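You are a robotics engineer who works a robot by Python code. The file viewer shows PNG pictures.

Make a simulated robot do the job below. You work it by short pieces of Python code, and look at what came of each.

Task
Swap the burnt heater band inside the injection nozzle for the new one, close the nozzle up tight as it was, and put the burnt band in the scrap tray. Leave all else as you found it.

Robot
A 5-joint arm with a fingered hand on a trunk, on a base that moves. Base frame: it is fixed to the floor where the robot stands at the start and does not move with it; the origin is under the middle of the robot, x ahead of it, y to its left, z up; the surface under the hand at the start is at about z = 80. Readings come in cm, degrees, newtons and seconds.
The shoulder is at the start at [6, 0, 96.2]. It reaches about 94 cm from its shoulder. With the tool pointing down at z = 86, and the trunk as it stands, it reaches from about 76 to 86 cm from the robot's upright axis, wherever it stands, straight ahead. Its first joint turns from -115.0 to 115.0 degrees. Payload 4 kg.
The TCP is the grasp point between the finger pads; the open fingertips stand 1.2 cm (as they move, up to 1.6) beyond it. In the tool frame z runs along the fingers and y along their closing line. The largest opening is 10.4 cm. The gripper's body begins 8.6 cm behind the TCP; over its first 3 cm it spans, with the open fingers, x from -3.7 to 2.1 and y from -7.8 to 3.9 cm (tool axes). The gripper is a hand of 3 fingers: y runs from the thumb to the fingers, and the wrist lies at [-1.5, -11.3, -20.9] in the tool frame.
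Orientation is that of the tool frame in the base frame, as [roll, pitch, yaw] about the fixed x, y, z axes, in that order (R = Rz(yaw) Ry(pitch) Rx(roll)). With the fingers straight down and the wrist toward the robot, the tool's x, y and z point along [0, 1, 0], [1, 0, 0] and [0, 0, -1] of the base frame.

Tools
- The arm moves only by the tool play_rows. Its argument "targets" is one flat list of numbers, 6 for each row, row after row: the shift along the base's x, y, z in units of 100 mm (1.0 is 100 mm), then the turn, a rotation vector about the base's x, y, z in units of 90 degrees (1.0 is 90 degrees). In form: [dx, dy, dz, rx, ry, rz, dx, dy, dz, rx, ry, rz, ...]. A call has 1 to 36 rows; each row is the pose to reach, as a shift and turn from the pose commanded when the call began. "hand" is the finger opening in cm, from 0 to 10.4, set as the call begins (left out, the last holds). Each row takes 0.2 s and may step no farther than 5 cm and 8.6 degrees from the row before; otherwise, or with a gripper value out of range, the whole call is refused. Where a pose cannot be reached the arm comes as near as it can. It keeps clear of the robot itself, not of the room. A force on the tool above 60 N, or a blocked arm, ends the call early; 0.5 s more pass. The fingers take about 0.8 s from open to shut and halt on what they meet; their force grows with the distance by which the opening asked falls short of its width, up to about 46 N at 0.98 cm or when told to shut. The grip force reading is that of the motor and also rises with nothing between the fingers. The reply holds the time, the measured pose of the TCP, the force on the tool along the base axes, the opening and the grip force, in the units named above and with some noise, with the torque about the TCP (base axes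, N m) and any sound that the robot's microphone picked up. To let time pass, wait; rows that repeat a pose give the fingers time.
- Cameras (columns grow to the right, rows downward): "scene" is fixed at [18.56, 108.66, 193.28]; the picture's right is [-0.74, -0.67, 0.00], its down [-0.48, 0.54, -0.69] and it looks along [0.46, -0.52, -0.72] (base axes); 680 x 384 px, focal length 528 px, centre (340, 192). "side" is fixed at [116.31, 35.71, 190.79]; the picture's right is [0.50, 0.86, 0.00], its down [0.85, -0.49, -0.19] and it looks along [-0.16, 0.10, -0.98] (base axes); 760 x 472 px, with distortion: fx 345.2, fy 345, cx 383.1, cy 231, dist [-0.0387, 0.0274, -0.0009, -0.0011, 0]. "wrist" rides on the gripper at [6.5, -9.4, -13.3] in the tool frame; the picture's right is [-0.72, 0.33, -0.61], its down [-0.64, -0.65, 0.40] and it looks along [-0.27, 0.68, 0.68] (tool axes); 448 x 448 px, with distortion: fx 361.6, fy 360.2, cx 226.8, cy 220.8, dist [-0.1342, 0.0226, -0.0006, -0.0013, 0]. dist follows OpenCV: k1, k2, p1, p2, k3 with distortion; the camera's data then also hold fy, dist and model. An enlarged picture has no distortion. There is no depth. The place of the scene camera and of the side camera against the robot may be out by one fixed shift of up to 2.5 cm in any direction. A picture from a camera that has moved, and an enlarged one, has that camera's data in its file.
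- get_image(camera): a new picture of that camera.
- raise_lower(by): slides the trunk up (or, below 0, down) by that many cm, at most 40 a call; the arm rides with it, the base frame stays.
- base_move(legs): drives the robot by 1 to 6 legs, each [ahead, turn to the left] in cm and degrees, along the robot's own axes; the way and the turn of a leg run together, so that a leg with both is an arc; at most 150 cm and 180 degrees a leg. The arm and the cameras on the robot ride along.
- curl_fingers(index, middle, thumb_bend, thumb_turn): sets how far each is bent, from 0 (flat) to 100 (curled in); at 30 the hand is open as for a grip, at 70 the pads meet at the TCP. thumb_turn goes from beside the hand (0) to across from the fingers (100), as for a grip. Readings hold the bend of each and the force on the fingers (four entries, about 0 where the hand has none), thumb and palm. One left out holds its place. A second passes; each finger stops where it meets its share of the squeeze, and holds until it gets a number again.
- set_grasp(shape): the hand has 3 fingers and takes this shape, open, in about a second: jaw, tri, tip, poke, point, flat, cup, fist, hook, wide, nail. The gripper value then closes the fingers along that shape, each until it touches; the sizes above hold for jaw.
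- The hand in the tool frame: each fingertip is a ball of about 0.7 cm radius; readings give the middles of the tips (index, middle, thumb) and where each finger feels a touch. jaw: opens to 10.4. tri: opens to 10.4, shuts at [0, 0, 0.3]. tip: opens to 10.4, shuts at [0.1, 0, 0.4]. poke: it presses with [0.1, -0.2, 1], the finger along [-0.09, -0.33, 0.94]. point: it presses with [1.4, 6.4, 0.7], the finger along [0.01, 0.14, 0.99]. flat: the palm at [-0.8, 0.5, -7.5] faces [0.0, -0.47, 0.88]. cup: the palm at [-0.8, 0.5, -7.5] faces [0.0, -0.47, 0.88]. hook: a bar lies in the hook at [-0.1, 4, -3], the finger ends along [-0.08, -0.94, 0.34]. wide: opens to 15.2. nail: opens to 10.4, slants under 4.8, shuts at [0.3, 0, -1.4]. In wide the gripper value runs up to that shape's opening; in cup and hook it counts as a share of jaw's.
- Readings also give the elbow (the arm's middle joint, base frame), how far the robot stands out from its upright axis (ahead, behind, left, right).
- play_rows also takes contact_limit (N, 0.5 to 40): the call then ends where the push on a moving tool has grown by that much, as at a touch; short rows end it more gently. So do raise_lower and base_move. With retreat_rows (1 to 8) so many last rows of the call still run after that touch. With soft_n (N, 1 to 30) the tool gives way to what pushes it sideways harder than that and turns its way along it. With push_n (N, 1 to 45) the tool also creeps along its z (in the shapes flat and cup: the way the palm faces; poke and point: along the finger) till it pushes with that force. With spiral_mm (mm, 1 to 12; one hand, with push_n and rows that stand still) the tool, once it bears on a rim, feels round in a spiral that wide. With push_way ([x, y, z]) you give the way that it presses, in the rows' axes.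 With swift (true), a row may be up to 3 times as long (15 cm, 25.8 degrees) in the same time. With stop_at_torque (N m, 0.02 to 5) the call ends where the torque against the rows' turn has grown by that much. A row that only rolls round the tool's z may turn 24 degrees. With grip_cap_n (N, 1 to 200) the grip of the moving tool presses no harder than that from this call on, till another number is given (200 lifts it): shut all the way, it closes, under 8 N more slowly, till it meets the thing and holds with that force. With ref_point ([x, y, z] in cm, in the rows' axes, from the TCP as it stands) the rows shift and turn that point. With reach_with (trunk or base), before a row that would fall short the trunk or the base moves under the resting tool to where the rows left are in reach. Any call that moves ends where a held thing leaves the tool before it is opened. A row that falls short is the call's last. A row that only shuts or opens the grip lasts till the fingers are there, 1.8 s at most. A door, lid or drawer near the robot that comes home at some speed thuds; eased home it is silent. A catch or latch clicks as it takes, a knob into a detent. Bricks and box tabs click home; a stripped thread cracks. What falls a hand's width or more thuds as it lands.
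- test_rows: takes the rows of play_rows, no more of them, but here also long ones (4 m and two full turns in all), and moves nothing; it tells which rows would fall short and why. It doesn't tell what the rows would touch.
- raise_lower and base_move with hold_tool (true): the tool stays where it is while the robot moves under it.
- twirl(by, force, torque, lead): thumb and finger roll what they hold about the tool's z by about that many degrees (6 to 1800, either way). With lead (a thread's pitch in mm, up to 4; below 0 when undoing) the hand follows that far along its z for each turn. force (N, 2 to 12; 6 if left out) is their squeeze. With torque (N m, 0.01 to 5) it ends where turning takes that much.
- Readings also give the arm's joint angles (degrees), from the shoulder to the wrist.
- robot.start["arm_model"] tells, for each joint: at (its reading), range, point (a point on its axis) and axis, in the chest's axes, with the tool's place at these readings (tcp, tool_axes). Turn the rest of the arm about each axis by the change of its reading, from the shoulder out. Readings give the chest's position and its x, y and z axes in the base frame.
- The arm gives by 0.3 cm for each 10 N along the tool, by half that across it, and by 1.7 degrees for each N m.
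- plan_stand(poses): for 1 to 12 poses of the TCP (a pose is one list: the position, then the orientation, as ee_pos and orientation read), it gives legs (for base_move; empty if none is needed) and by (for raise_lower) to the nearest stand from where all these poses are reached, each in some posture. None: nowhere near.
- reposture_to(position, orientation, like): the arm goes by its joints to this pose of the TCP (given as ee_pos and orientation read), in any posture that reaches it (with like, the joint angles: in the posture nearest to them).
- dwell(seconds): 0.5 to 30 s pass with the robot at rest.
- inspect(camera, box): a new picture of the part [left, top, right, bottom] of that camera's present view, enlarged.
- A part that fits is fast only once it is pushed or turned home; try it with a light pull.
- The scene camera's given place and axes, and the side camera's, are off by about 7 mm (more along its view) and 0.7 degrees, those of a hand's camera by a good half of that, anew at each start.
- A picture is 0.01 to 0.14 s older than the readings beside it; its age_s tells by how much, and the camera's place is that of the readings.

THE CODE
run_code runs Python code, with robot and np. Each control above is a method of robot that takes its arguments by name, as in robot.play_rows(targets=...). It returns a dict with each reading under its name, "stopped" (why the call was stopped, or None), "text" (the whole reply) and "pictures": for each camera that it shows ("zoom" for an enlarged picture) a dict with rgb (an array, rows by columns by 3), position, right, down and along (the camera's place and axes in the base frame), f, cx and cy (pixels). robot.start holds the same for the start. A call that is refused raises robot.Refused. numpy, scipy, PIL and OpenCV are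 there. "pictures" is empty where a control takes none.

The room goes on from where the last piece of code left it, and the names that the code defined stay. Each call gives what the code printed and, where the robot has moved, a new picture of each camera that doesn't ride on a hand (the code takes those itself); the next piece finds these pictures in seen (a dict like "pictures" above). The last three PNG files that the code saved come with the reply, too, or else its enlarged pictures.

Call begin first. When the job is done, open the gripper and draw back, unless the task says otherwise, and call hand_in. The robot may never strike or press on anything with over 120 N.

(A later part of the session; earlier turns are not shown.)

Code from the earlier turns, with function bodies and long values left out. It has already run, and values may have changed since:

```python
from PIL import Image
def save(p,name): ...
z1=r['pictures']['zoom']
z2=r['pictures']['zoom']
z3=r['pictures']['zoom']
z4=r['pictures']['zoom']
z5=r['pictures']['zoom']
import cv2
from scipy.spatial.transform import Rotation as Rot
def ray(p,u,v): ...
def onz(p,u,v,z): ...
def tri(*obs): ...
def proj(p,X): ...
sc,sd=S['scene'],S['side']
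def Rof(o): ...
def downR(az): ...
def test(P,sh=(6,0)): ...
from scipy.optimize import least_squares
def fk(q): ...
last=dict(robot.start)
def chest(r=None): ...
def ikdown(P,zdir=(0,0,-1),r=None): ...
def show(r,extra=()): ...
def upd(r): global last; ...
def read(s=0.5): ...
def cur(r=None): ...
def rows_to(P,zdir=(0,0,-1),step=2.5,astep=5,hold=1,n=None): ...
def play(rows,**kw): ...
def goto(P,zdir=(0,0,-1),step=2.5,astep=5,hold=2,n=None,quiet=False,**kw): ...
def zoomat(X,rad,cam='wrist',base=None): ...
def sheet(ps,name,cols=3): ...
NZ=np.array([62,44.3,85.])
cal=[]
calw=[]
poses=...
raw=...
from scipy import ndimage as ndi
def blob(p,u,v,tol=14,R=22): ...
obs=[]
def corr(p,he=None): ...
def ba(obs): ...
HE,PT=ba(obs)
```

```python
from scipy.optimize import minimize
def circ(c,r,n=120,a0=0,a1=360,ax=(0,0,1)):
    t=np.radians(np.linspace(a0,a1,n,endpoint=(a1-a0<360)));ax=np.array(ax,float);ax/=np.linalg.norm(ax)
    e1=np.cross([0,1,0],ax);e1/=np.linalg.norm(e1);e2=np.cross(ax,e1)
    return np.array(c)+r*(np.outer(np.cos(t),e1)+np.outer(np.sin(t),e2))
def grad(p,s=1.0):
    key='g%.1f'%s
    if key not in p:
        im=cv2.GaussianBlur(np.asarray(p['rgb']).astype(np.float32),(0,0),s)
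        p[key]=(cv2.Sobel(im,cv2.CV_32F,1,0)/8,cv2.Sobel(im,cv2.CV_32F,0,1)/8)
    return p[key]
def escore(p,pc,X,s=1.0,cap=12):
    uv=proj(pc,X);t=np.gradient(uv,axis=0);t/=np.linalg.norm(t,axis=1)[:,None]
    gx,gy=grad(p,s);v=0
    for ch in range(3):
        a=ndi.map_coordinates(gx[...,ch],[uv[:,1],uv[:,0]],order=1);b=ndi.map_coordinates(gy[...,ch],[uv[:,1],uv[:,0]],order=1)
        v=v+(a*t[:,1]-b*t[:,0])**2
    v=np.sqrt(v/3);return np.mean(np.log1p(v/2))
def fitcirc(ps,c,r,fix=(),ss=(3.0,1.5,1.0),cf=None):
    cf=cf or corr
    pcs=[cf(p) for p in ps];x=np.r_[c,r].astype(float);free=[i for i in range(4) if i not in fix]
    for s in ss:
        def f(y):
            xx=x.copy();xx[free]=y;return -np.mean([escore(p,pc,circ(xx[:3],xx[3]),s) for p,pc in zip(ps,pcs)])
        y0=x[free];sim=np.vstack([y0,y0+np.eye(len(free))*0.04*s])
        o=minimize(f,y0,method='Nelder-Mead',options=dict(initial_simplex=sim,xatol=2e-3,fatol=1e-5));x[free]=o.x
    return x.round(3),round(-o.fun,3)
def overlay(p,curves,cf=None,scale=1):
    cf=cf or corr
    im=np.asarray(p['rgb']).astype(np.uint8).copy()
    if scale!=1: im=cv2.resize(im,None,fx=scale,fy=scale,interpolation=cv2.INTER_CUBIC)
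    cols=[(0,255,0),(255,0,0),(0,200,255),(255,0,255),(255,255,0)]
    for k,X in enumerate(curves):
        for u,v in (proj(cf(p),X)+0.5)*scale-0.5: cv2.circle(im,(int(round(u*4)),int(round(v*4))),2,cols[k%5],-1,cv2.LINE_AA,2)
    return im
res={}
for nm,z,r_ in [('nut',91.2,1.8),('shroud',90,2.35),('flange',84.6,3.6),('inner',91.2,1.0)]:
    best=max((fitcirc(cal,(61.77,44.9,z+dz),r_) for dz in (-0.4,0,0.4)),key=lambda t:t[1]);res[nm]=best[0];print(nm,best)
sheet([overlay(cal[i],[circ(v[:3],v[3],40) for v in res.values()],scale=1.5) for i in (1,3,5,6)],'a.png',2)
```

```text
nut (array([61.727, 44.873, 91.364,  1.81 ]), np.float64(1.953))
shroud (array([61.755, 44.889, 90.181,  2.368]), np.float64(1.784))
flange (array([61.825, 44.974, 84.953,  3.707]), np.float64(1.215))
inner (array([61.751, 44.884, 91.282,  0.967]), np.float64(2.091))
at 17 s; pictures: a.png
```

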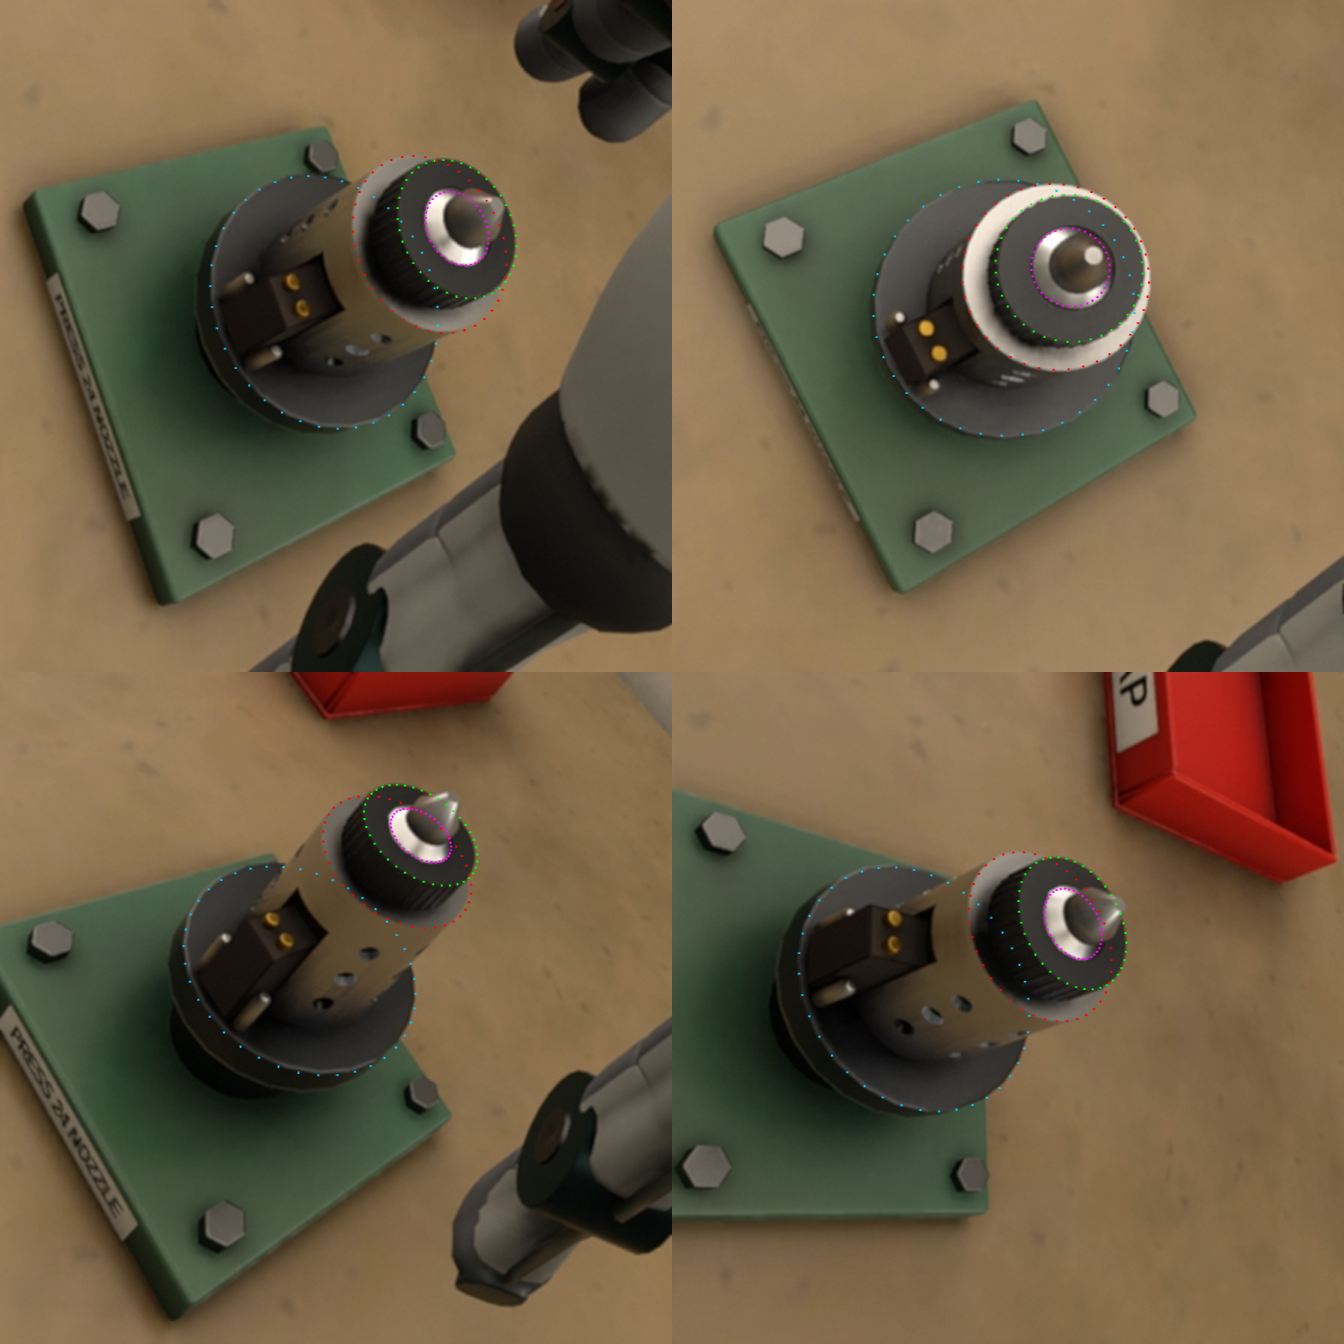

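```python
fo={'scene':[(z1,'D',210,234),(z1,'A',334,315),(z1,'B',438,194),(z1,'T',338.5,85),(z4,'P1',408,203.5),(z4,'P2',421,189),(z4,'T',345.5,58)],
'side':[(z3,'D',519,266),(z3,'A',428.5,135),(z3,'B',257,240),(z3,'C',346,373),(z3,'T',344.5,139.5)]}
FC={}
for cam,ob in fo.items():
    def f(x): return np.r_[np.ravel([proj(corr(p,x),PT[k])[0]-(u,v) for p,k,u,v in ob]),x[:3]/1.5,x[3:]/0.5]
    s=least_squares(f,np.zeros(6));FC[cam]=s.x;print(cam,s.x.round(2),s.fun[:-6].round(1))
cs=lambda p:corr(p,FC['scene']);cd=lambda p:corr(p,FC['side'])
print('corner',tri((cs(sc),502,217),(cd(sd),209,166)),tri((cs(sc),152,284),(cd(sd),488,187)),onz(cd(sd),390,59,80.3).round(1),onz(cd(sd),299,313,80.3).round(1))
print('band top',tri((cs(z2),333,123.5),(cd(z5),372.5,255.5)))
print('band pin',tri((cs(z2),322,196),(cd(z5),435,155)),tri((cs(z2),340.5,196),(cd(z5),409,146)))
for u,v in [(378,153),(420,127),(441,158),(399,184)]: print('tray',onz(cd(sd),u,v,83.3).round(1))
print('tray w',tri((corr(calw[0]),110,33),(corr(calw[2]),974-896,61),(corr(calw[4]),519-448,531-448)),tri((corr(calw[0]),227,124),(corr(calw[2]),1110-896,169),(corr(calw[4]),669-448,564-448)))
r=robot.inspect(camera='side',box=[0,0,340,300]);save(r['pictures']['zoom'],'a.png')
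r=robot.inspect(camera='scene',box=[380,130,680,384]);save(r['pictures']['zoom'],'b.png')
# floor grid
im=cv2.resize(np.asarray(seen['side']['rgb']) if 'side' in seen else np.asarray(sd['rgb']),None,fx=2,fy=2)
for x in range(-60,121,20):
    for y in range(-80,101,20):
        u,v=proj(cd(sd),(x,y,0))[0]*2;cv2.circle(im,(int(u),int(v)),2,(255,255,0),-1)
        if x%40==0 and y%40==0: cv2.putText(im,f'{x},{y}',(int(u)+3,int(v)),0,0.4,(255,255,255),1)
Image.fromarray(im).save('c.png')
```

```text
scene [-0.01  0.72 -0.75 -0.87  0.41  0.05] [ 0.2 -0.5  1.   0.5  0.3  0.9  0.2 -0.8 -0.1 -0.6 -1.   0.6  0.1 -0. ]
side [-0.38  0.28 -0.48  0.49  0.22 -0.13] [ 0.2 -0.5  0.7 -0.8 -0.1  1.1 -0.8 -0.5  0.   0.6]
corner (array([47.36,  6.54, 79.87]), [0.1, 0.1]) (array([101.95,  85.25,  80.19]), [0.03, 0.03]) [42.8 81.5 80.3] [106.7  10.9  80.3]
band top (array([92.6 , 24.9 , 83.94]), [0.1, 0.1])
band pin (array([90.91, 27.42, 82.98]), [0.08, 0.08]) (array([90.37, 26.96, 82.99]), [0.08, 0.08])
tray [73.9 58.5 83.3]
tray [72.8 75.7 83.3]
tray [86.  75.8 83.3]
tray [86.8 59.  83.3]
tray w (array([72.79, 75.21, 84.19]), [0.36, 0.17, 0.51]) (array([84.66, 58.36, 85.92]), [0.05, 0.04, 0.07])
at 17 s; pictures: a.png, b.png, c.png
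```

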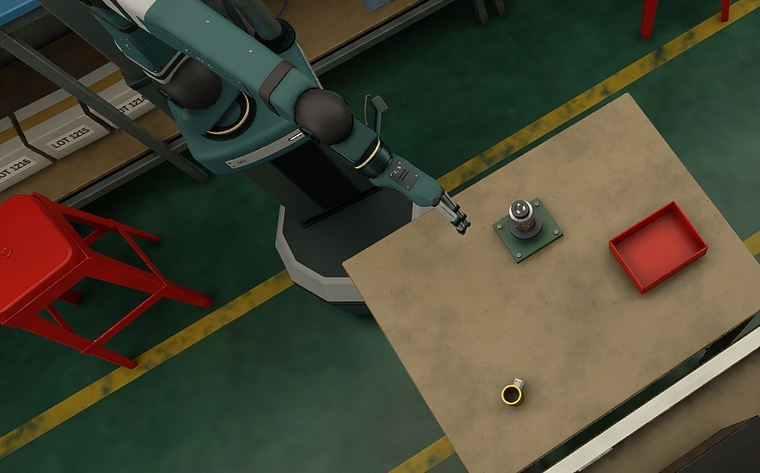

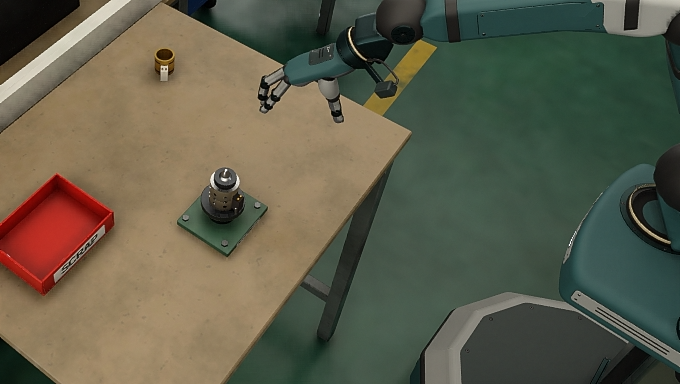

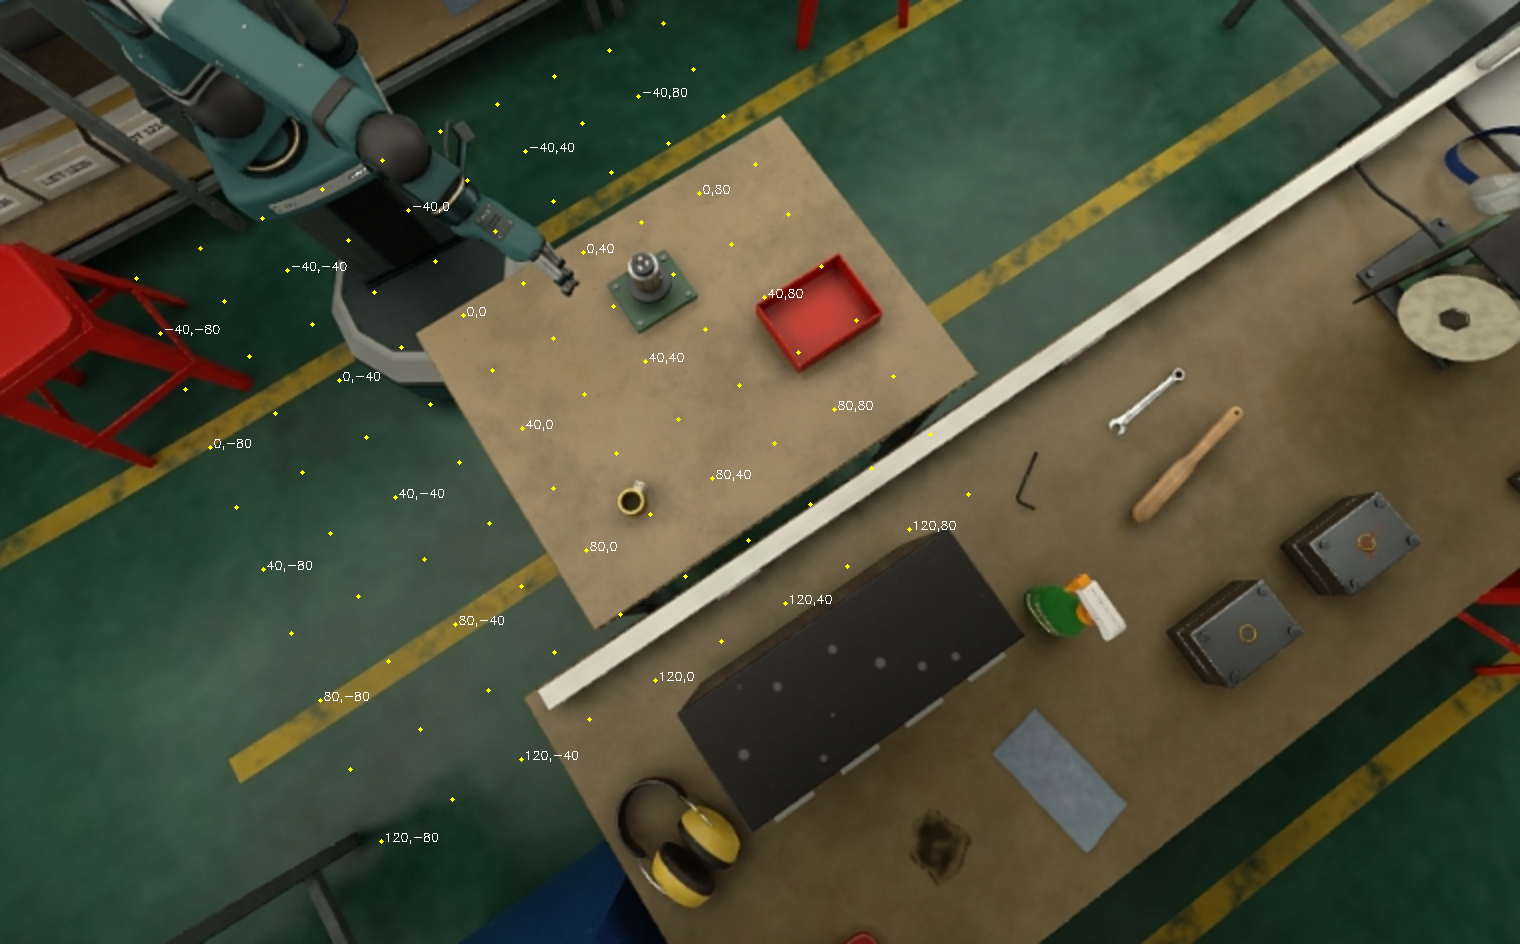

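```python
r=upd(robot.raise_lower(by=13));show(r,['chest position'])
r=upd(robot.base_move(legs=[[0,-51.7],[24.2,0],[0,105.5]]));print(r['text'])
```

```text
t=18.8 | stopped=None | ee_pos=[58.03, 31.0, 110.87] | orientation=[179.9, 0.1, 119.4] | contact_force=[0.3, 0.4, 0.0] | ft_torque=[-0.03, 0.01, 0.0] | finger_gap=10.34 | grasp_force=0.1 | chest position=[0.03, -0.07, 109.14]
t: 27.2
ee_pos: [25.06, 45.55, 110.9]
orientation: [180.0, 0.0, 172.6]
contact_force: [0.9, -0.3, 0.1]
ft_torque: [0.01, 0.01, -0.02]
finger_gap: 10.34
grasp_force: 0.1
shape: jaw
bend: [30.0, 30.0, 30.0, 97.0]
finger forces: [0.0, 0.0, 0.1, 0.0, 0.0, 0.0]
fingertips: [[0.65, 5.81, 0.32], [-1.04, 5.88, 0.37], [0.03, -5.9, 0.2]]
joint angles: [-29.3, 18.7, 0.0, 90.8, 0.0, 33.4, 0.0]
elbow: [20.74, -0.44, 140.13]
trunk travel left (down, up): [-60.5, 38.5]
robot x, y, heading: [15.16, -19.63, 53.5]
stands out: [65.6, 28.6, 35.3, 32.6]
chest position: [15.2, -19.41, 109.26]
chest axes: [[0.597, 0.8022, 0.0], [-0.8022, 0.597, -0.0002], [-0.0002, 0.0001, 1.0]]
at 27 s; pictures: scene, side
```

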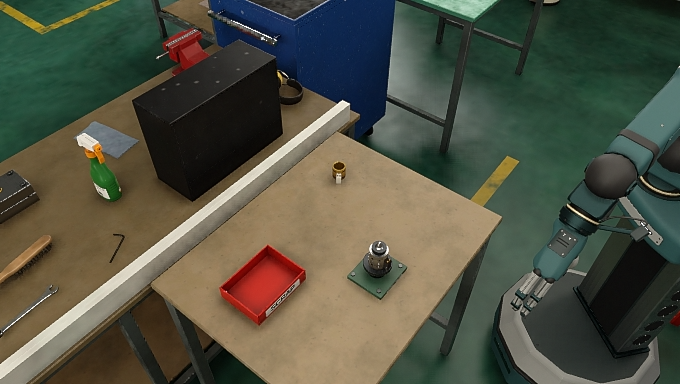

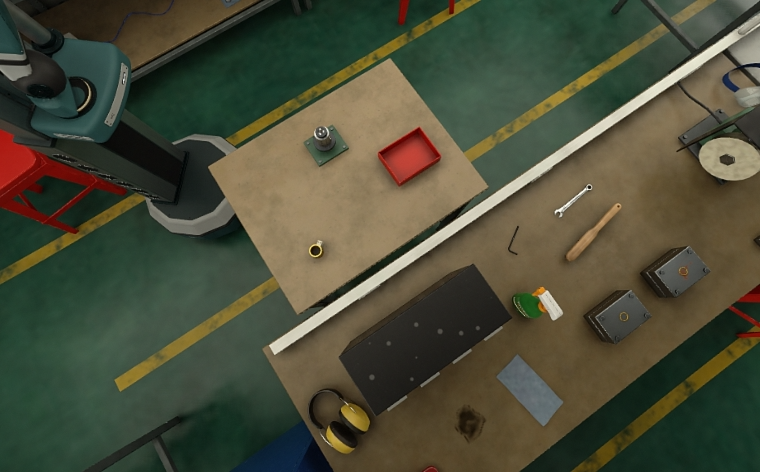

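```python
AX=np.array([61.75,44.89])
goto((55,38,103),step=3)
r=upd(robot.set_grasp(shape='tip'));show(r,['fingertips','bend'])
calA=[]
for P in [(55,38,100),(60,38,99),(61.75,44.89,99)]:
    goto(P);read()
    calA.append(zoomat((61.75,44.9,87),8))
print(fitcirc(calA,(61.75,44.89,91.36),1.81),fitcirc(calA,(61.75,44.89,90.18),2.37))
for p in calA: print(fitcirc([p],(61.75,44.89,91.36),1.81,fix=(2,3)))
b=robot.get_image(camera='wrist')['pictures']['wrist']
sheet([overlay(p,[circ(v[:3],v[3],40) for v in res.values()]) for p in calA]+[b],'a.png',2)
print(last['text'])
```

```text
t=30.1 | stopped=None | ee_pos=[55.0, 37.99, 102.98] | orientation=[-180.0, 0.0, 144.1] | contact_force=[0.1, 0.9, 0.1] | ft_torque=[0.0, 0.0, -0.02] | finger_gap=10.34 | grasp_force=0.0
t=31.0 | stopped=None | ee_pos=[55.0, 37.98, 102.99] | orientation=[-180.0, 0.0, 144.1] | contact_force=[-0.8, 0.7, -0.3] | ft_torque=[-0.04, -0.04, 0.01] | finger_gap=9.81 | grasp_force=0.1 | fingertips=[[-0.02, 5.72, 0.27], [-0.93, -0.29, -4.25], [0.03, -5.9, 0.2]] | bend=[31.0, 90.0, 30.0, 97.0]
t=32.1 | stopped=None | ee_pos=[55.01, 38.07, 99.98] | orientation=[-180.0, 0.0, 144.1] | contact_force=[0.5, 0.5, 0.8] | ft_torque=[0.01, 0.04, 0.01] | finger_gap=9.76 | grasp_force=0.0
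t=34.4 | stopped=None | ee_pos=[59.99, 37.95, 98.98] | orientation=[-180.0, 0.1, 140.6] | contact_force=[-0.2, 0.4, 0.0] | ft_torque=[-0.01, -0.01, 0.02] | finger_gap=9.76 | grasp_force=0.1
t=36.7 | stopped=None | ee_pos=[61.87, 44.89, 99.07] | orientation=[-179.9, 0.1, 143.0] | contact_force=[0.2, -1.0, -0.1] | ft_torque=[-0.04, 0.0, -0.02] | finger_gap=9.76 | grasp_force=0.0
(array([61.895, 44.883, 91.064,  1.824]), np.float64(1.896)) (array([61.894, 44.905, 89.912,  2.4  ]), np.float64(1.635))
(array([61.692, 44.686, 91.36 ,  1.81 ]), np.float64(1.842))
(array([61.704, 44.764, 91.36 ,  1.81 ]), np.float64(2.058))
(array([61.731, 44.855, 91.36 ,  1.81 ]), np.float64(2.019))
t: 37.3
ee_pos: [61.86, 44.87, 99.09]
orientation: [-179.9, 0.1, 143.0]
contact_force: [0.2, 0.7, -0.1]
mean force: [0.02, -0.35, -0.05]
ft_torque: [0.04, -0.02, 0.01]
finger_gap: 9.76
grasp_force: 0.1
shape: tip
bend: [31.0, 93.0, 30.0, 97.0]
finger forces: [0.0, 0.1, 0.1, 0.0, 0.1, 0.0]
fingertips: [[-0.02, 5.72, 0.27], [-0.91, -0.32, -4.71], [0.04, -5.94, 0.21]]
joint angles: [0.3, 47.6, 0.0, 63.5, 0.0, 31.9, -0.2]
elbow: [35.73, 7.2, 129.09]
trunk travel left (down, up): [-60.5, 38.5]
robot x, y, heading: [15.16, -19.63, 53.5]
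stands out: [86.1, 28.6, 32.6, 32.6]
chest position: [15.22, -19.42, 109.26]
chest axes: [[0.598, 0.8015, -0.0001], [-0.8015, 0.598, -0.0001], [0.0, 0.0001, 1.0]]
at 39 s; pictures: scene, side, a.png
```

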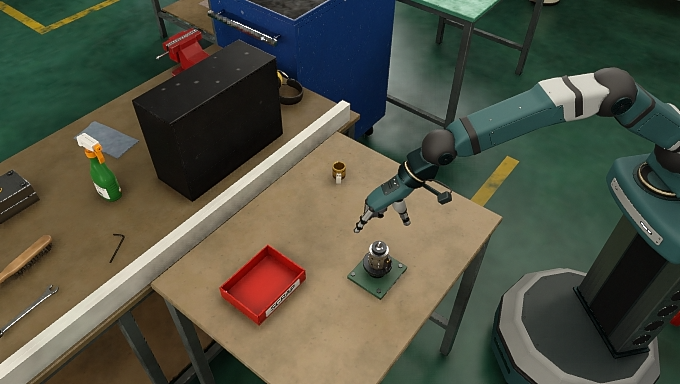

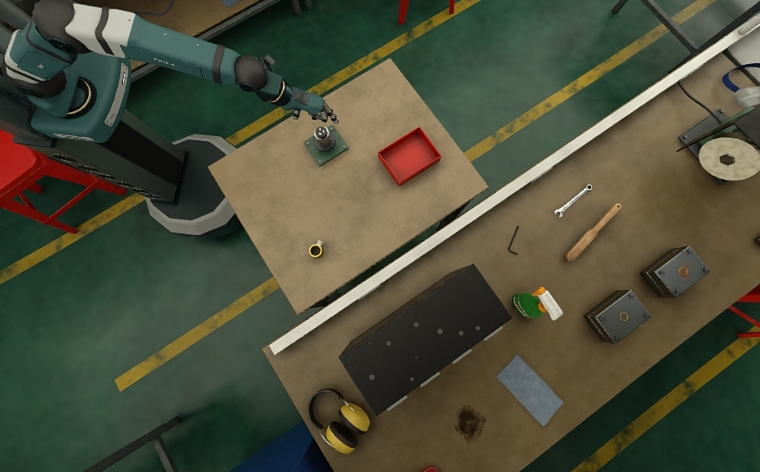

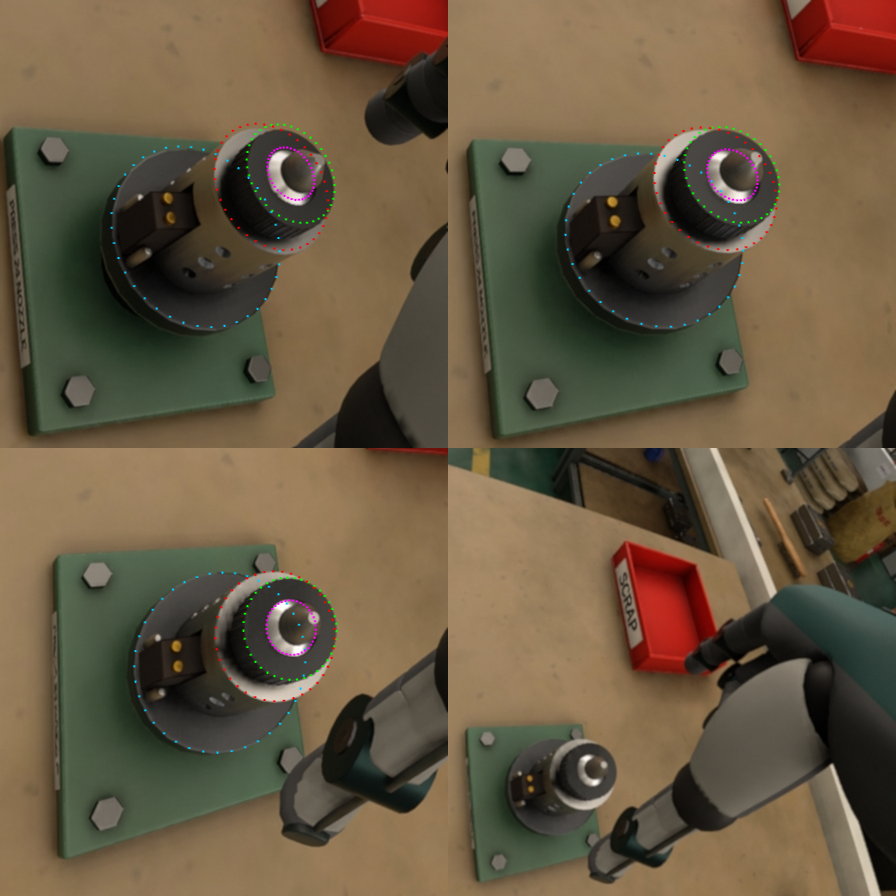

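```python
rawA={0:dict(A=(54,150),B=(79,391),C=(259,369),T=(319,160),P1=(167.5,199),P2=(169,217)),
1:dict(A=(515,160),B=(542,393),C=(730,361),T=(757,156),P1=(613,202),P2=(615,222)),
2:dict(A=(97,574),B=(107,813),T=(314,618),P1=(177,646),P2=(178,664))}
obs2=[]
for i,d in rawA.items():
    for k,(u,v) in d.items():
        u-=448*(i%2);v-=448*(i//2)
        if k in 'ABCD':
            a,b_,n=blob(calA[i],u,v)
            if np.hypot(a-u,b_-v)<2.5: u,v=a,b_
            else: print('keep',i,k,a-u,b_-v,n)
        obs2.append((calA[i],k,u,v))
HE,PT=ba(obs+obs2)
print('plate centre',np.mean([PT[k] for k in 'ABCD'],0))
for n,p in enumerate(cal+calA):
    e=np.array([proj(corr(p),PT[k])[0]-(u,v) for q,k,u,v in obs+obs2 if q is p])
    tp,tR=p['tcp'];M=tR.as_matrix()
    print(n,e.mean(0).round(1),e.std(0).round(1),(M.T@(p['position']-tp)).round(2),(M.T@p['along']).round(4))
for nm in ['nut','shroud','flange','inner']:
    best=fitcirc(cal+calA,res[nm][:3],res[nm][3]);res[nm]=best[0];print(nm,best)
```

```text
he [ 0.236  0.281 -0.435  0.223  0.068  0.722] sd [0.096 0.107 0.044 0.177 0.156 0.11 ] rms 1.1137954447792136 rms0 1.9629277574779174
A [57.5  49.52 81.82] [0.05 0.05 0.1 ]
B [58.16 39.87 81.62] [0.06 0.04 0.1 ]
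C [66.15 40.37 81.76] [0.07 0.04 0.11]
D [65.54 49.99 81.92] [0.13 0.07 0.26]
P1 [58.83 45.03 88.17] [0.05 0.04 0.07]
P2 [58.87 44.34 88.13] [0.05 0.04 0.07]
T [61.87 44.82 92.85] [0.05 0.04 0.06]
plate centre [61.8374725  44.9359578  81.77954992]
0 [ 0.4 -0.7] [0.3 0.5] [  6.49  -9.49 -13.33] [-0.2655  0.6853  0.6781]
1 [0.1 1.5] [0.7 0.2] [  6.53  -9.27 -13.35] [-0.2698  0.6833  0.6785]
2 [-0.5  0.3] [0.5 0.5] [  6.53  -9.3  -13.36] [-0.2673  0.6845  0.6783]
3 [-1.2 -0.4] [0.3 0.2] [  6.38  -9.45 -13.48] [-0.2687  0.6837  0.6784]
4 [-0.2 -0.8] [0.7 0.7] [  6.51  -9.39 -13.15] [-0.2683  0.6851  0.6772]
5 [0.3 1. ] [0.8 0.6] [  6.46  -9.21 -13.2 ] [-0.2683  0.686   0.6763]
6 [0.2 0.4] [0.9 0.8] [  6.43  -9.42 -13.3 ] [-0.2695  0.6837  0.6782]
7 [0.9 1.2] [0.7 0.7] [  6.51  -9.49 -13.35] [-0.2689  0.6846  0.6776]
8 [ 0.1 -2.4] [0.5 0.8] [  6.42  -9.36 -13.13] [-0.2683  0.6832  0.679 ]
9 [ 0.5 -1.4] [0.8 1.1] [  6.46  -9.41 -13.28] [-0.2672  0.684   0.6788]
10 [-0.3  0.6] [0.5 0.7] [  6.62  -9.41 -13.29] [-0.2685  0.6855  0.6768]
nut (array([61.815, 44.825, 91.342,  1.81 ]), np.float64(1.848))
shroud (array([61.833, 44.847, 90.191,  2.37 ]), np.float64(1.704))
flange (array([61.921, 44.92 , 84.938,  3.708]), np.float64(1.178))
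inner (array([61.85 , 44.845, 91.259,  0.974]), np.float64(2.01))
at 39 s; pictures: none, as the robot has not moved
```

```python
allp=cal+calA
c0=np.mean([p['tcp'][1].as_matrix().T@(p['position']-p['tcp'][0]) for p in allp],0)
M0=Rot.from_matrix([p['tcp'][1].as_matrix().T@np.stack([p['right'],p['down'],p['along']],1) for p in allp]).mean().as_matrix()
def viatcp(p,userot=True):
    q=dict(p);tp,tR=p['tcp'];M=tR.as_matrix()
    if userot: q['right'],q['down'],q['along']=(M@M0).T
    else: M=np.stack([p['right'],p['down'],p['along']],1)@M0.T
    q['position']=tp+M@c0
    return q
for ur in (True,False):
    mp={id(p):viatcp(p,ur) for p in allp}
    he,pt=ba([(mp[id(p)],k,u,v) for p,k,u,v in obs+obs2])
for i in range(4):
    r=read();b=robot.get_image(camera='wrist')['pictures']['wrist'];print(r['ee_pos'],r['orientation'],b['position'],b['along'])
```

```text
he [-0.329  0.042 -0.128 -0.251  0.534  0.442] sd [0.109 0.111 0.049 0.182 0.185 0.118] rms 1.2717695911237121 rms0 1.6967517996957002
A [57.54 49.57 81.46] [0.05 0.06 0.1 ]
B [58.12 39.96 81.43] [0.05 0.04 0.08]
C [66.05 40.42 81.59] [0.07 0.05 0.12]
D [65.47 50.   81.6 ] [0.15 0.08 0.3 ]
P1 [58.8  45.14 87.83] [0.04 0.04 0.07]
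P2 [58.84 44.47 87.78] [0.05 0.04 0.08]
T [61.78 44.96 92.53] [0.05 0.04 0.06]
he [-0.306  0.103 -0.194 -0.175  0.601  0.342] sd [0.118 0.112 0.047 0.182 0.197 0.117] rms 1.2122930341984437 rms0 1.6558787631434542
A [57.54 49.48 81.54] [0.06 0.06 0.11]
B [58.14 39.89 81.48] [0.05 0.05 0.08]
C [66.06 40.35 81.67] [0.07 0.05 0.11]
D [65.49 49.92 81.64] [0.13 0.07 0.25]
P1 [58.8  45.06 87.89] [0.05 0.04 0.08]
P2 [58.84 44.39 87.85] [0.05 0.04 0.08]
T [61.77 44.9  92.59] [0.05 0.05 0.07]
[61.86, 44.87, 99.08] [-179.9, 0.1, 143.0] [ 50.91  41.37 112.38] [ 0.6272  0.3842 -0.6775]
[61.86, 44.87, 99.08] [-179.9, 0.1, 143.0] [ 50.91  41.37 112.38] [ 0.6272  0.3842 -0.6776]
[61.86, 44.87, 99.08] [-179.9, 0.1, 143.0] [ 50.91  41.37 112.38] [ 0.6272  0.3842 -0.6776]
[61.86, 44.87, 99.08] [-179.9, 0.1, 143.0] [ 50.91  41.37 112.38] [ 0.6272  0.3842 -0.6775]
at 44 s; pictures: scene, side
```

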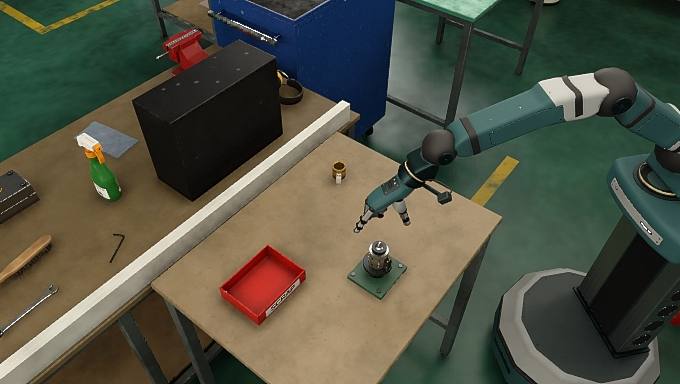

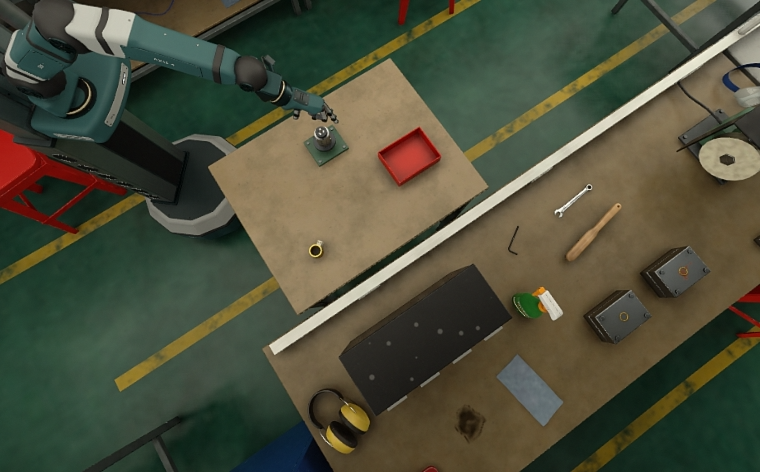

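```python
def avgp(p):
    q=dict(p);v=viatcp(p,False);q['position']=0.5*(np.array(p['position'])+v['position']);return q
def ba2(obs,sp=0.06,sr=0.06,px=0.6,extra=None):
    ims=list({id(o[0]):o[0] for o in obs}.values());idx={id(p):i for i,p in enumerate(ims)};av=[avgp(p) for p in ims]
    names=sorted({o[1] for o in obs});n=len(names)
    X0=np.array([tri(*[(p,u,v) for p,k,u,v in obs if k==nm])[0] for nm in names])
    def f(x):
        he=x[:6];X=dict(zip(names,x[6:6+3*n].reshape(-1,3)));E=x[6+3*n:].reshape(-1,6)
        pc=[corr(a,he+e) for a,e in zip(av,E)]
        res=[(proj(pc[idx[id(p)]],X[k])[0]-(u,v))/px for p,k,u,v in obs]
        ex=extra(X) if extra else []
        return np.r_[np.ravel(res),he[:3]/0.3,he[3:]/0.35,E[:,:3].ravel()/sp,E[:,3:].ravel()/sr,ex]
    s=least_squares(f,np.r_[np.zeros(6),X0.ravel(),np.zeros(6*len(ims))],loss='soft_l1')
    sdv=np.sqrt(np.diag(np.linalg.inv(s.jac.T@s.jac)))
    print('he',s.x[:6].round(3),'sd',sdv[:6].round(3),'rms px',px*np.sqrt(np.mean(s.fun[:2*len(obs)]**2)))
    X=dict(zip(names,s.x[6:6+3*n].reshape(-1,3)))
    for i,nm in enumerate(names): print(nm,X[nm].round(2),sdv[6+3*i:9+3*i].round(2))
    return s.x[:6],X
def ex(X):
    z=[X[k][2] for k in 'ABCD'];c=np.mean([X[k] for k in 'ABCD'],0)
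    return np.r_[(z-np.mean(z))/0.02,(c[:2]-X['T'][:2])/0.02]
HE,PT=ba2(obs+obs2,extra=ex)
cw=lambda p:corr(avgp(p))
for nm in ['nut','shroud','flange','inner']:
    best=fitcirc(cal+calA,res[nm][:3],res[nm][3],cf=cw);res[nm]=best[0];print(nm,best)
goto((68,30,99))
goto((68,30,83.5),hand=0)
read();show(last,['fingertips'])
r=goto((68,30,80.2),step=0.15,hold=0,contact_limit=2.0);show(r,['fingertips','finger forces']);print(r['text'])
```

```text
he [ 0.041  0.01  -0.221 -0.253  0.095  0.205] sd [0.114 0.107 0.142 0.13  0.129 0.148] rms px 0.5326805029916504
A [57.5  49.46 81.6 ] [0.09 0.11 0.15]
B [58.13 39.84 81.6 ] [0.09 0.1  0.15]
C [66.14 40.36 81.61] [0.1  0.1  0.15]
D [65.51 49.97 81.6 ] [0.1  0.11 0.15]
P1 [58.82 45.05 88.  ] [0.09 0.1  0.14]
P2 [58.86 44.37 87.97] [0.09 0.1  0.14]
T [61.83 44.9  92.69] [0.09 0.1  0.13]
nut (array([61.787, 44.888, 91.173,  1.801]), np.float64(1.875))
shroud (array([61.803, 44.894, 90.004,  2.355]), np.float64(1.698))
flange (array([61.881, 44.922, 84.829,  3.697]), np.float64(1.205))
inner (array([61.847, 44.919, 91.082,  0.98 ]), np.float64(2.033))
t=48.2 | stopped=None | ee_pos=[67.81, 30.04, 98.93] | orientation=[179.6, -0.1, 130.9] | contact_force=[-1.0, -0.1, -0.1] | ft_torque=[-0.01, 0.01, 0.03] | finger_gap=9.76 | grasp_force=0.1
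t=50.5 | stopped=None | ee_pos=[67.99, 30.02, 83.52] | orientation=[-179.8, 0.0, 130.9] | contact_force=[0.3, -0.6, -0.9] | ft_torque=[-0.01, 0.01, -0.04] | finger_gap=4.13 | grasp_force=0.1
t=51.1 | stopped=None | ee_pos=[67.99, 30.02, 83.52] | orientation=[-179.8, 0.0, 130.9] | contact_force=[-0.3, 0.0, 0.1] | ft_torque=[0.01, -0.03, 0.0] | finger_gap=2.14 | grasp_force=0.1 | fingertips=[[0.02, 1.38, 0.42], [-0.91, -0.32, -4.71], [-0.06, -2.5, 0.32]]
t=55.9 | stopped=stopped in row 20: the force on the tool changed by as much as was asked; the commanded pose now lies on the row's line, as far along as the tool got | ee_pos=[68.19, 30.09, 80.89] | orientation=[-179.8, 0.0, 130.9] | contact_force=[-0.2, 0.1, 0.2] | ft_torque=[-0.02, 0.07, 0.0] | finger_gap=0.0 | grasp_force=46.4
t=55.9 | stopped=stopped in row 20: the force on the tool changed by as much as was asked; the commanded pose now lies on the row's line, as far along as the tool got | ee_pos=[68.19, 30.09, 80.89] | orientation=[-179.8, 0.0, 130.9] | contact_force=[-0.2, 0.1, 0.2] | ft_torque=[-0.02, 0.07, 0.0] | finger_gap=0.0 | grasp_force=46.4 | fingertips=[[0.52, -1.45, -0.53], [-0.86, -0.35, -5.02], [-0.61, 0.69, -0.28]] | finger forces=[0.0, 0.0, 0.0, 0.0, 0.1, 0.0]
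t: 55.9
ee_pos: [68.19, 30.09, 80.89]
orientation: [-179.8, 0.0, 130.9]
contact_force: [-0.2, 0.1, 0.2]
ft_torque: [-0.02, 0.07, 0.0]
finger_gap: 0.0
grasp_force: 46.4
shape: tip
bend: [76.0, 95.0, 76.0, 100.0]
finger forces: [0.0, 0.0, 0.0, 0.0, 0.1, 0.0]
fingertips: [[0.52, -1.45, -0.53], [-0.86, -0.35, -5.02], [-0.61, 0.69, -0.28]]
joint angles: [12.5, 53.3, 0.0, 86.4, 0.0, 3.6, 0.0]
elbow: [41.23, 4.58, 126.32]
joints allow a turn about the tool's z of: [0.0, 0.0]
trunk travel left (down, up): [-60.5, 38.5]
robot x, y, heading: [15.16, -19.63, 53.5]
stands out: [75.7, 28.6, 32.6, 32.6]
chest position: [15.22, -19.42, 109.26]
chest axes: [[0.598, 0.8015, -0.0001], [-0.8015, 0.598, 0.0], [0.0, 0.0001, 1.0]]
stopped in row 20: the force on the tool changed by as much as was asked; the commanded pose now lies on the row's line, as far along as the tool got
at 56 s; pictures: scene, side
```

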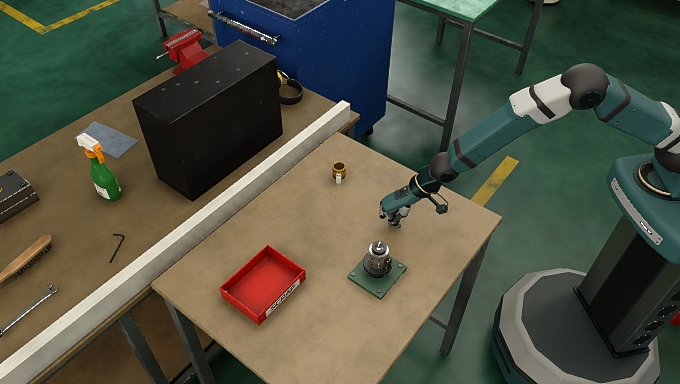

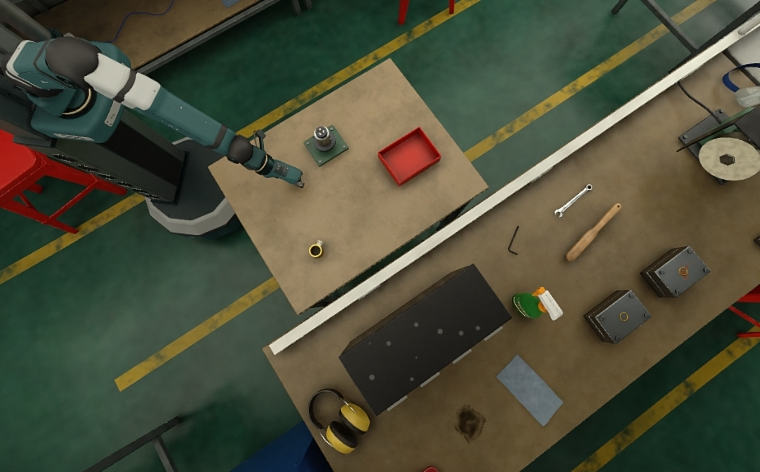

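```python
goto((68,30,84),hand=3.6)
read(1.5);show(last,['fingertips','bend'])
goto((68,30,82.2))
r=goto((68,30,80.5),step=0.1,hold=0,contact_limit=2.5);show(r,['fingertips','finger forces'])
r=read(1);print(r['text'])
z=zoomat((68,30,81),5);save(z,'a.png')
```

```text
t=57.9 | stopped=None | ee_pos=[67.95, 29.9, 83.93] | orientation=[179.6, 0.0, 130.9] | contact_force=[0.7, -0.7, 1.0] | ft_torque=[0.0, 0.0, 0.0] | finger_gap=3.47 | grasp_force=0.0
t=59.4 | stopped=None | ee_pos=[67.95, 29.9, 83.92] | orientation=[179.6, 0.0, 130.9] | contact_force=[0.2, -0.2, -0.7] | ft_torque=[0.02, -0.02, 0.02] | finger_gap=3.48 | grasp_force=0.1 | fingertips=[[0.02, 2.56, 0.36], [-0.9, -0.38, -4.8], [-0.01, -2.63, 0.29]] | bend=[56.0, 93.0, 56.0, 100.0]
t=60.2 | stopped=None | ee_pos=[67.89, 29.92, 82.24] | orientation=[-179.6, 0.0, 130.8] | contact_force=[-0.7, -0.1, -0.7] | ft_torque=[0.0, -0.03, 0.02] | finger_gap=3.48 | grasp_force=0.0
t=63.6 | stopped=stopped in row 14: the force on the tool changed by as much as was asked; the commanded pose now lies on the row's line, as far along as the tool got | ee_pos=[68.11, 30.04, 81.26] | orientation=[-179.7, 0.0, 130.8] | contact_force=[-0.9, 0.1, 0.6] | ft_torque=[0.01, -0.02, -0.03] | finger_gap=3.6 | grasp_force=0.0
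t=63.6 | stopped=stopped in row 14: the force on the tool changed by as much as was asked; the commanded pose now lies on the row's line, as far along as the tool got | ee_pos=[68.11, 30.04, 81.26] | orientation=[-179.7, 0.0, 130.8] | contact_force=[-0.9, 0.1, 0.6] | ft_torque=[0.01, -0.02, -0.03] | finger_gap=3.6 | grasp_force=0.0 | fingertips=[[0.02, 2.56, 0.36], [-0.9, -0.38, -4.8], [-0.01, -2.63, 0.29]] | finger forces=[0.7, 0.0, 0.0, 0.1, 0.0, 0.0]
t: 64.6
ee_pos: [68.11, 30.04, 81.25]
orientation: [-179.7, 0.0, 130.8]
contact_force: [-0.2, -0.2, 0.3]
mean force: [0.08, 0.08, 0.49]
ft_torque: [0.01, 0.01, 0.0]
finger_gap: 3.67
grasp_force: 0.2
shape: tip
bend: [55.0, 93.0, 56.0, 100.0]
finger forces: [0.5, 0.0, 0.0, 0.1, 0.0, 0.0]
fingertips: [[-0.07, 2.65, 0.33], [-0.9, -0.38, -4.8], [-0.01, -2.63, 0.29]]
touch: [[0.29, 2.81, 1.21], -, -]
joint angles: [12.3, 52.8, 0.0, 86.6, 0.0, 3.8, 0.1]
elbow: [41.04, 4.7, 126.69]
trunk travel left (down, up): [-60.5, 38.5]
robot x, y, heading: [15.16, -19.63, 53.5]
stands out: [76.4, 28.6, 32.6, 32.6]
chest position: [15.21, -19.42, 109.26]
chest axes: [[0.598, 0.8015, 0.0], [-0.8015, 0.598, -0.0001], [0.0, 0.0, 1.0]]
at 65 s; pictures: scene, side, a.png
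```

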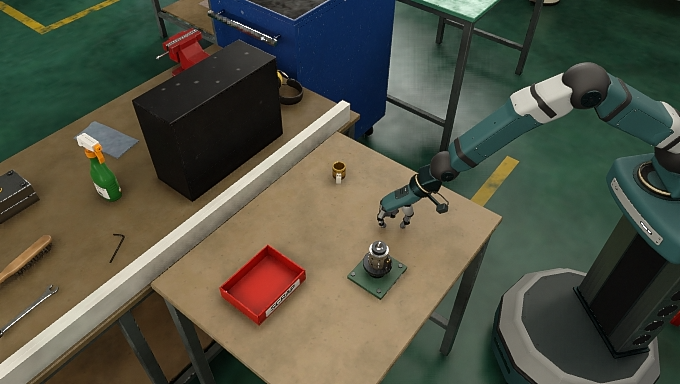

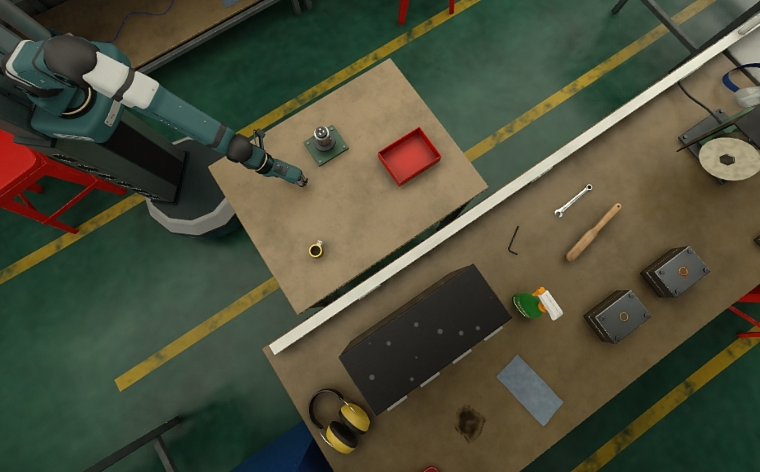

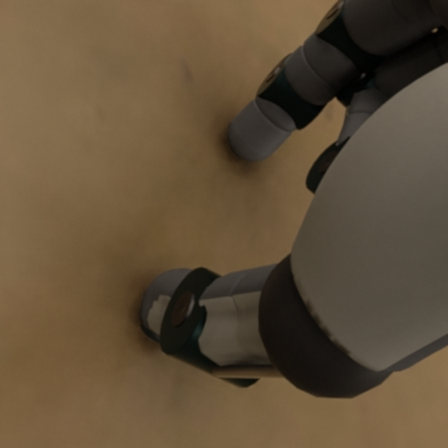

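```python
AX=np.array([61.82,44.90])
CMD=[*cur()]
def resync():
    CMD[0],CMD[1]=cur()
def rows_to(P,zdir=(0,0,-1),step=2.5,astep=5,hold=1,n=None):
    p0,R0=CMD;z0=R0.as_matrix()[:,2];P=np.array(P,float);z1=np.array(zdir,float);z1/=np.linalg.norm(z1)
    q,R1,e=ikdown(P,z1)
    assert e<0.05,('unreachable',e)
    if n is None: n=int(max(1,np.ceil(np.linalg.norm(P-p0)/step-1e-6),np.ceil(np.degrees((R1*R0.inv()).magnitude())/astep)))
    rows=[]
    for i in range(1,n+1):
        s=i/n;Pi=p0+s*(P-p0);zi=z0+s*(z1-z0)
        q,Ri,e=ikdown(Pi,zi)
        rows.append(np.r_[(Pi-p0)/10,(Ri*R0.inv()).as_rotvec(degrees=True)/90])
    return rows+[rows[-1]]*hold
def play(rows,alpha=0.3,**kw):
    assert len(rows)<=36,len(rows)
    r=upd(robot.play_rows(targets=[float(x) for x in np.ravel(rows)],**kw))
    if r['stopped'] or 'push_n' in kw or 'soft_n' in kw: resync()
    else:
        l=np.array(rows[-1],float);P=CMD[0]+10*l[:3];R=Rot.from_rotvec(l[3:]*90,degrees=True)*CMD[1]
        p,Rm=cur()
        if np.linalg.norm(l)>0 and np.linalg.norm(r['contact_force'])<2.5:
            P=P+alpha*(p-P);R=Rot.from_rotvec(alpha*(Rm*R.inv()).as_rotvec())*R
        CMD[0],CMD[1]=P,R
    return r
def grip(h,n=6,**kw):
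    r=play([np.zeros(6)]*n,hand=h,**kw);return r
def st(r=None):
    r=r or last
    print(' | '.join(f"{k}={r.get(k)}" for k in ['t','ee_pos','orientation','mean force','ft_torque','finger_gap','grasp_force','finger forces','fingertips','touch'] if k in r))
    extra=[l for l in r['text'].split('\n') if ': ' not in l or l.split(':')[0] not in r]
    if extra: print('  >>',extra)
goto((68,30,97),hand=5.4)
goto((*AX,97));goto((*AX,93.5),step=1.2)
r=goto((*AX,91.2),step=0.4,contact_limit=4)
r=grip(0,n=10,grip_cap_n=5);st()
read(1);st()
z=zoomat((*AX,90.5),5);s1=zoomat((*AX,90.5),5,'scene');s2=zoomat((*AX,90.5),5,'side');sheet([z,s1,s2],'a.png',2)
```

```text
t=66.5 | stopped=None | ee_pos=[67.91, 30.01, 96.96] | orientation=[179.8, 0.1, 131.1] | contact_force=[0.1, 0.3, 0.0] | ft_torque=[-0.01, -0.03, 0.01] | finger_gap=5.28 | grasp_force=0.1
t=68.8 | stopped=None | ee_pos=[61.76, 44.95, 96.99] | orientation=[179.8, 0.1, 143.4] | contact_force=[-0.7, 0.6, 0.1] | ft_torque=[-0.02, -0.03, 0.01] | finger_gap=5.28 | grasp_force=0.1
t=69.8 | stopped=None | ee_pos=[61.75, 44.94, 93.49] | orientation=[179.8, 0.1, 143.4] | contact_force=[0.1, -0.2, 1.0] | ft_torque=[-0.04, 0.01, 0.01] | finger_gap=5.28 | grasp_force=0.1
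t=71.6 | stopped=None | ee_pos=[61.68, 44.98, 91.13] | orientation=[179.8, 0.1, 143.4] | contact_force=[-1.3, 0.5, -0.1] | ft_torque=[-0.01, 0.0, -0.02] | finger_gap=5.28 | grasp_force=0.1
t=74.6 | ee_pos=[61.71, 45.0, 91.11] | orientation=[179.8, 0.1, 143.3] | mean force=[0.3, 0.52, -0.08] | ft_torque=[-0.04, 0.01, -0.03] | finger_gap=3.24 | grasp_force=4.5 | finger forces=[4.7, 0.0, 0.1, 0.1, 3.7, 0.0] | fingertips=[[-0.04, 2.3, 0.4], [-0.88, -0.28, -5.75], [0.08, -2.28, 0.35]] | touch=[[0.09, 1.8, 0.38], None, [-0.01, -1.78, 0.28]]
t=75.6 | ee_pos=[61.71, 45.0, 91.11] | orientation=[179.8, 0.1, 143.3] | mean force=[0.43, 1.02, -0.32] | ft_torque=[0.03, -0.03, -0.02] | finger_gap=3.24 | grasp_force=5.1 | finger forces=[4.9, 0.0, 0.1, 0.0, 3.6, 0.0] | fingertips=[[-0.04, 2.3, 0.4], [-0.88, -0.28, -5.75], [0.08, -2.28, 0.35]] | touch=[[0.11, 1.77, 0.43], None, [-0.06, -1.78, 0.3]]
at 76 s; pictures: scene, side, a.png
```

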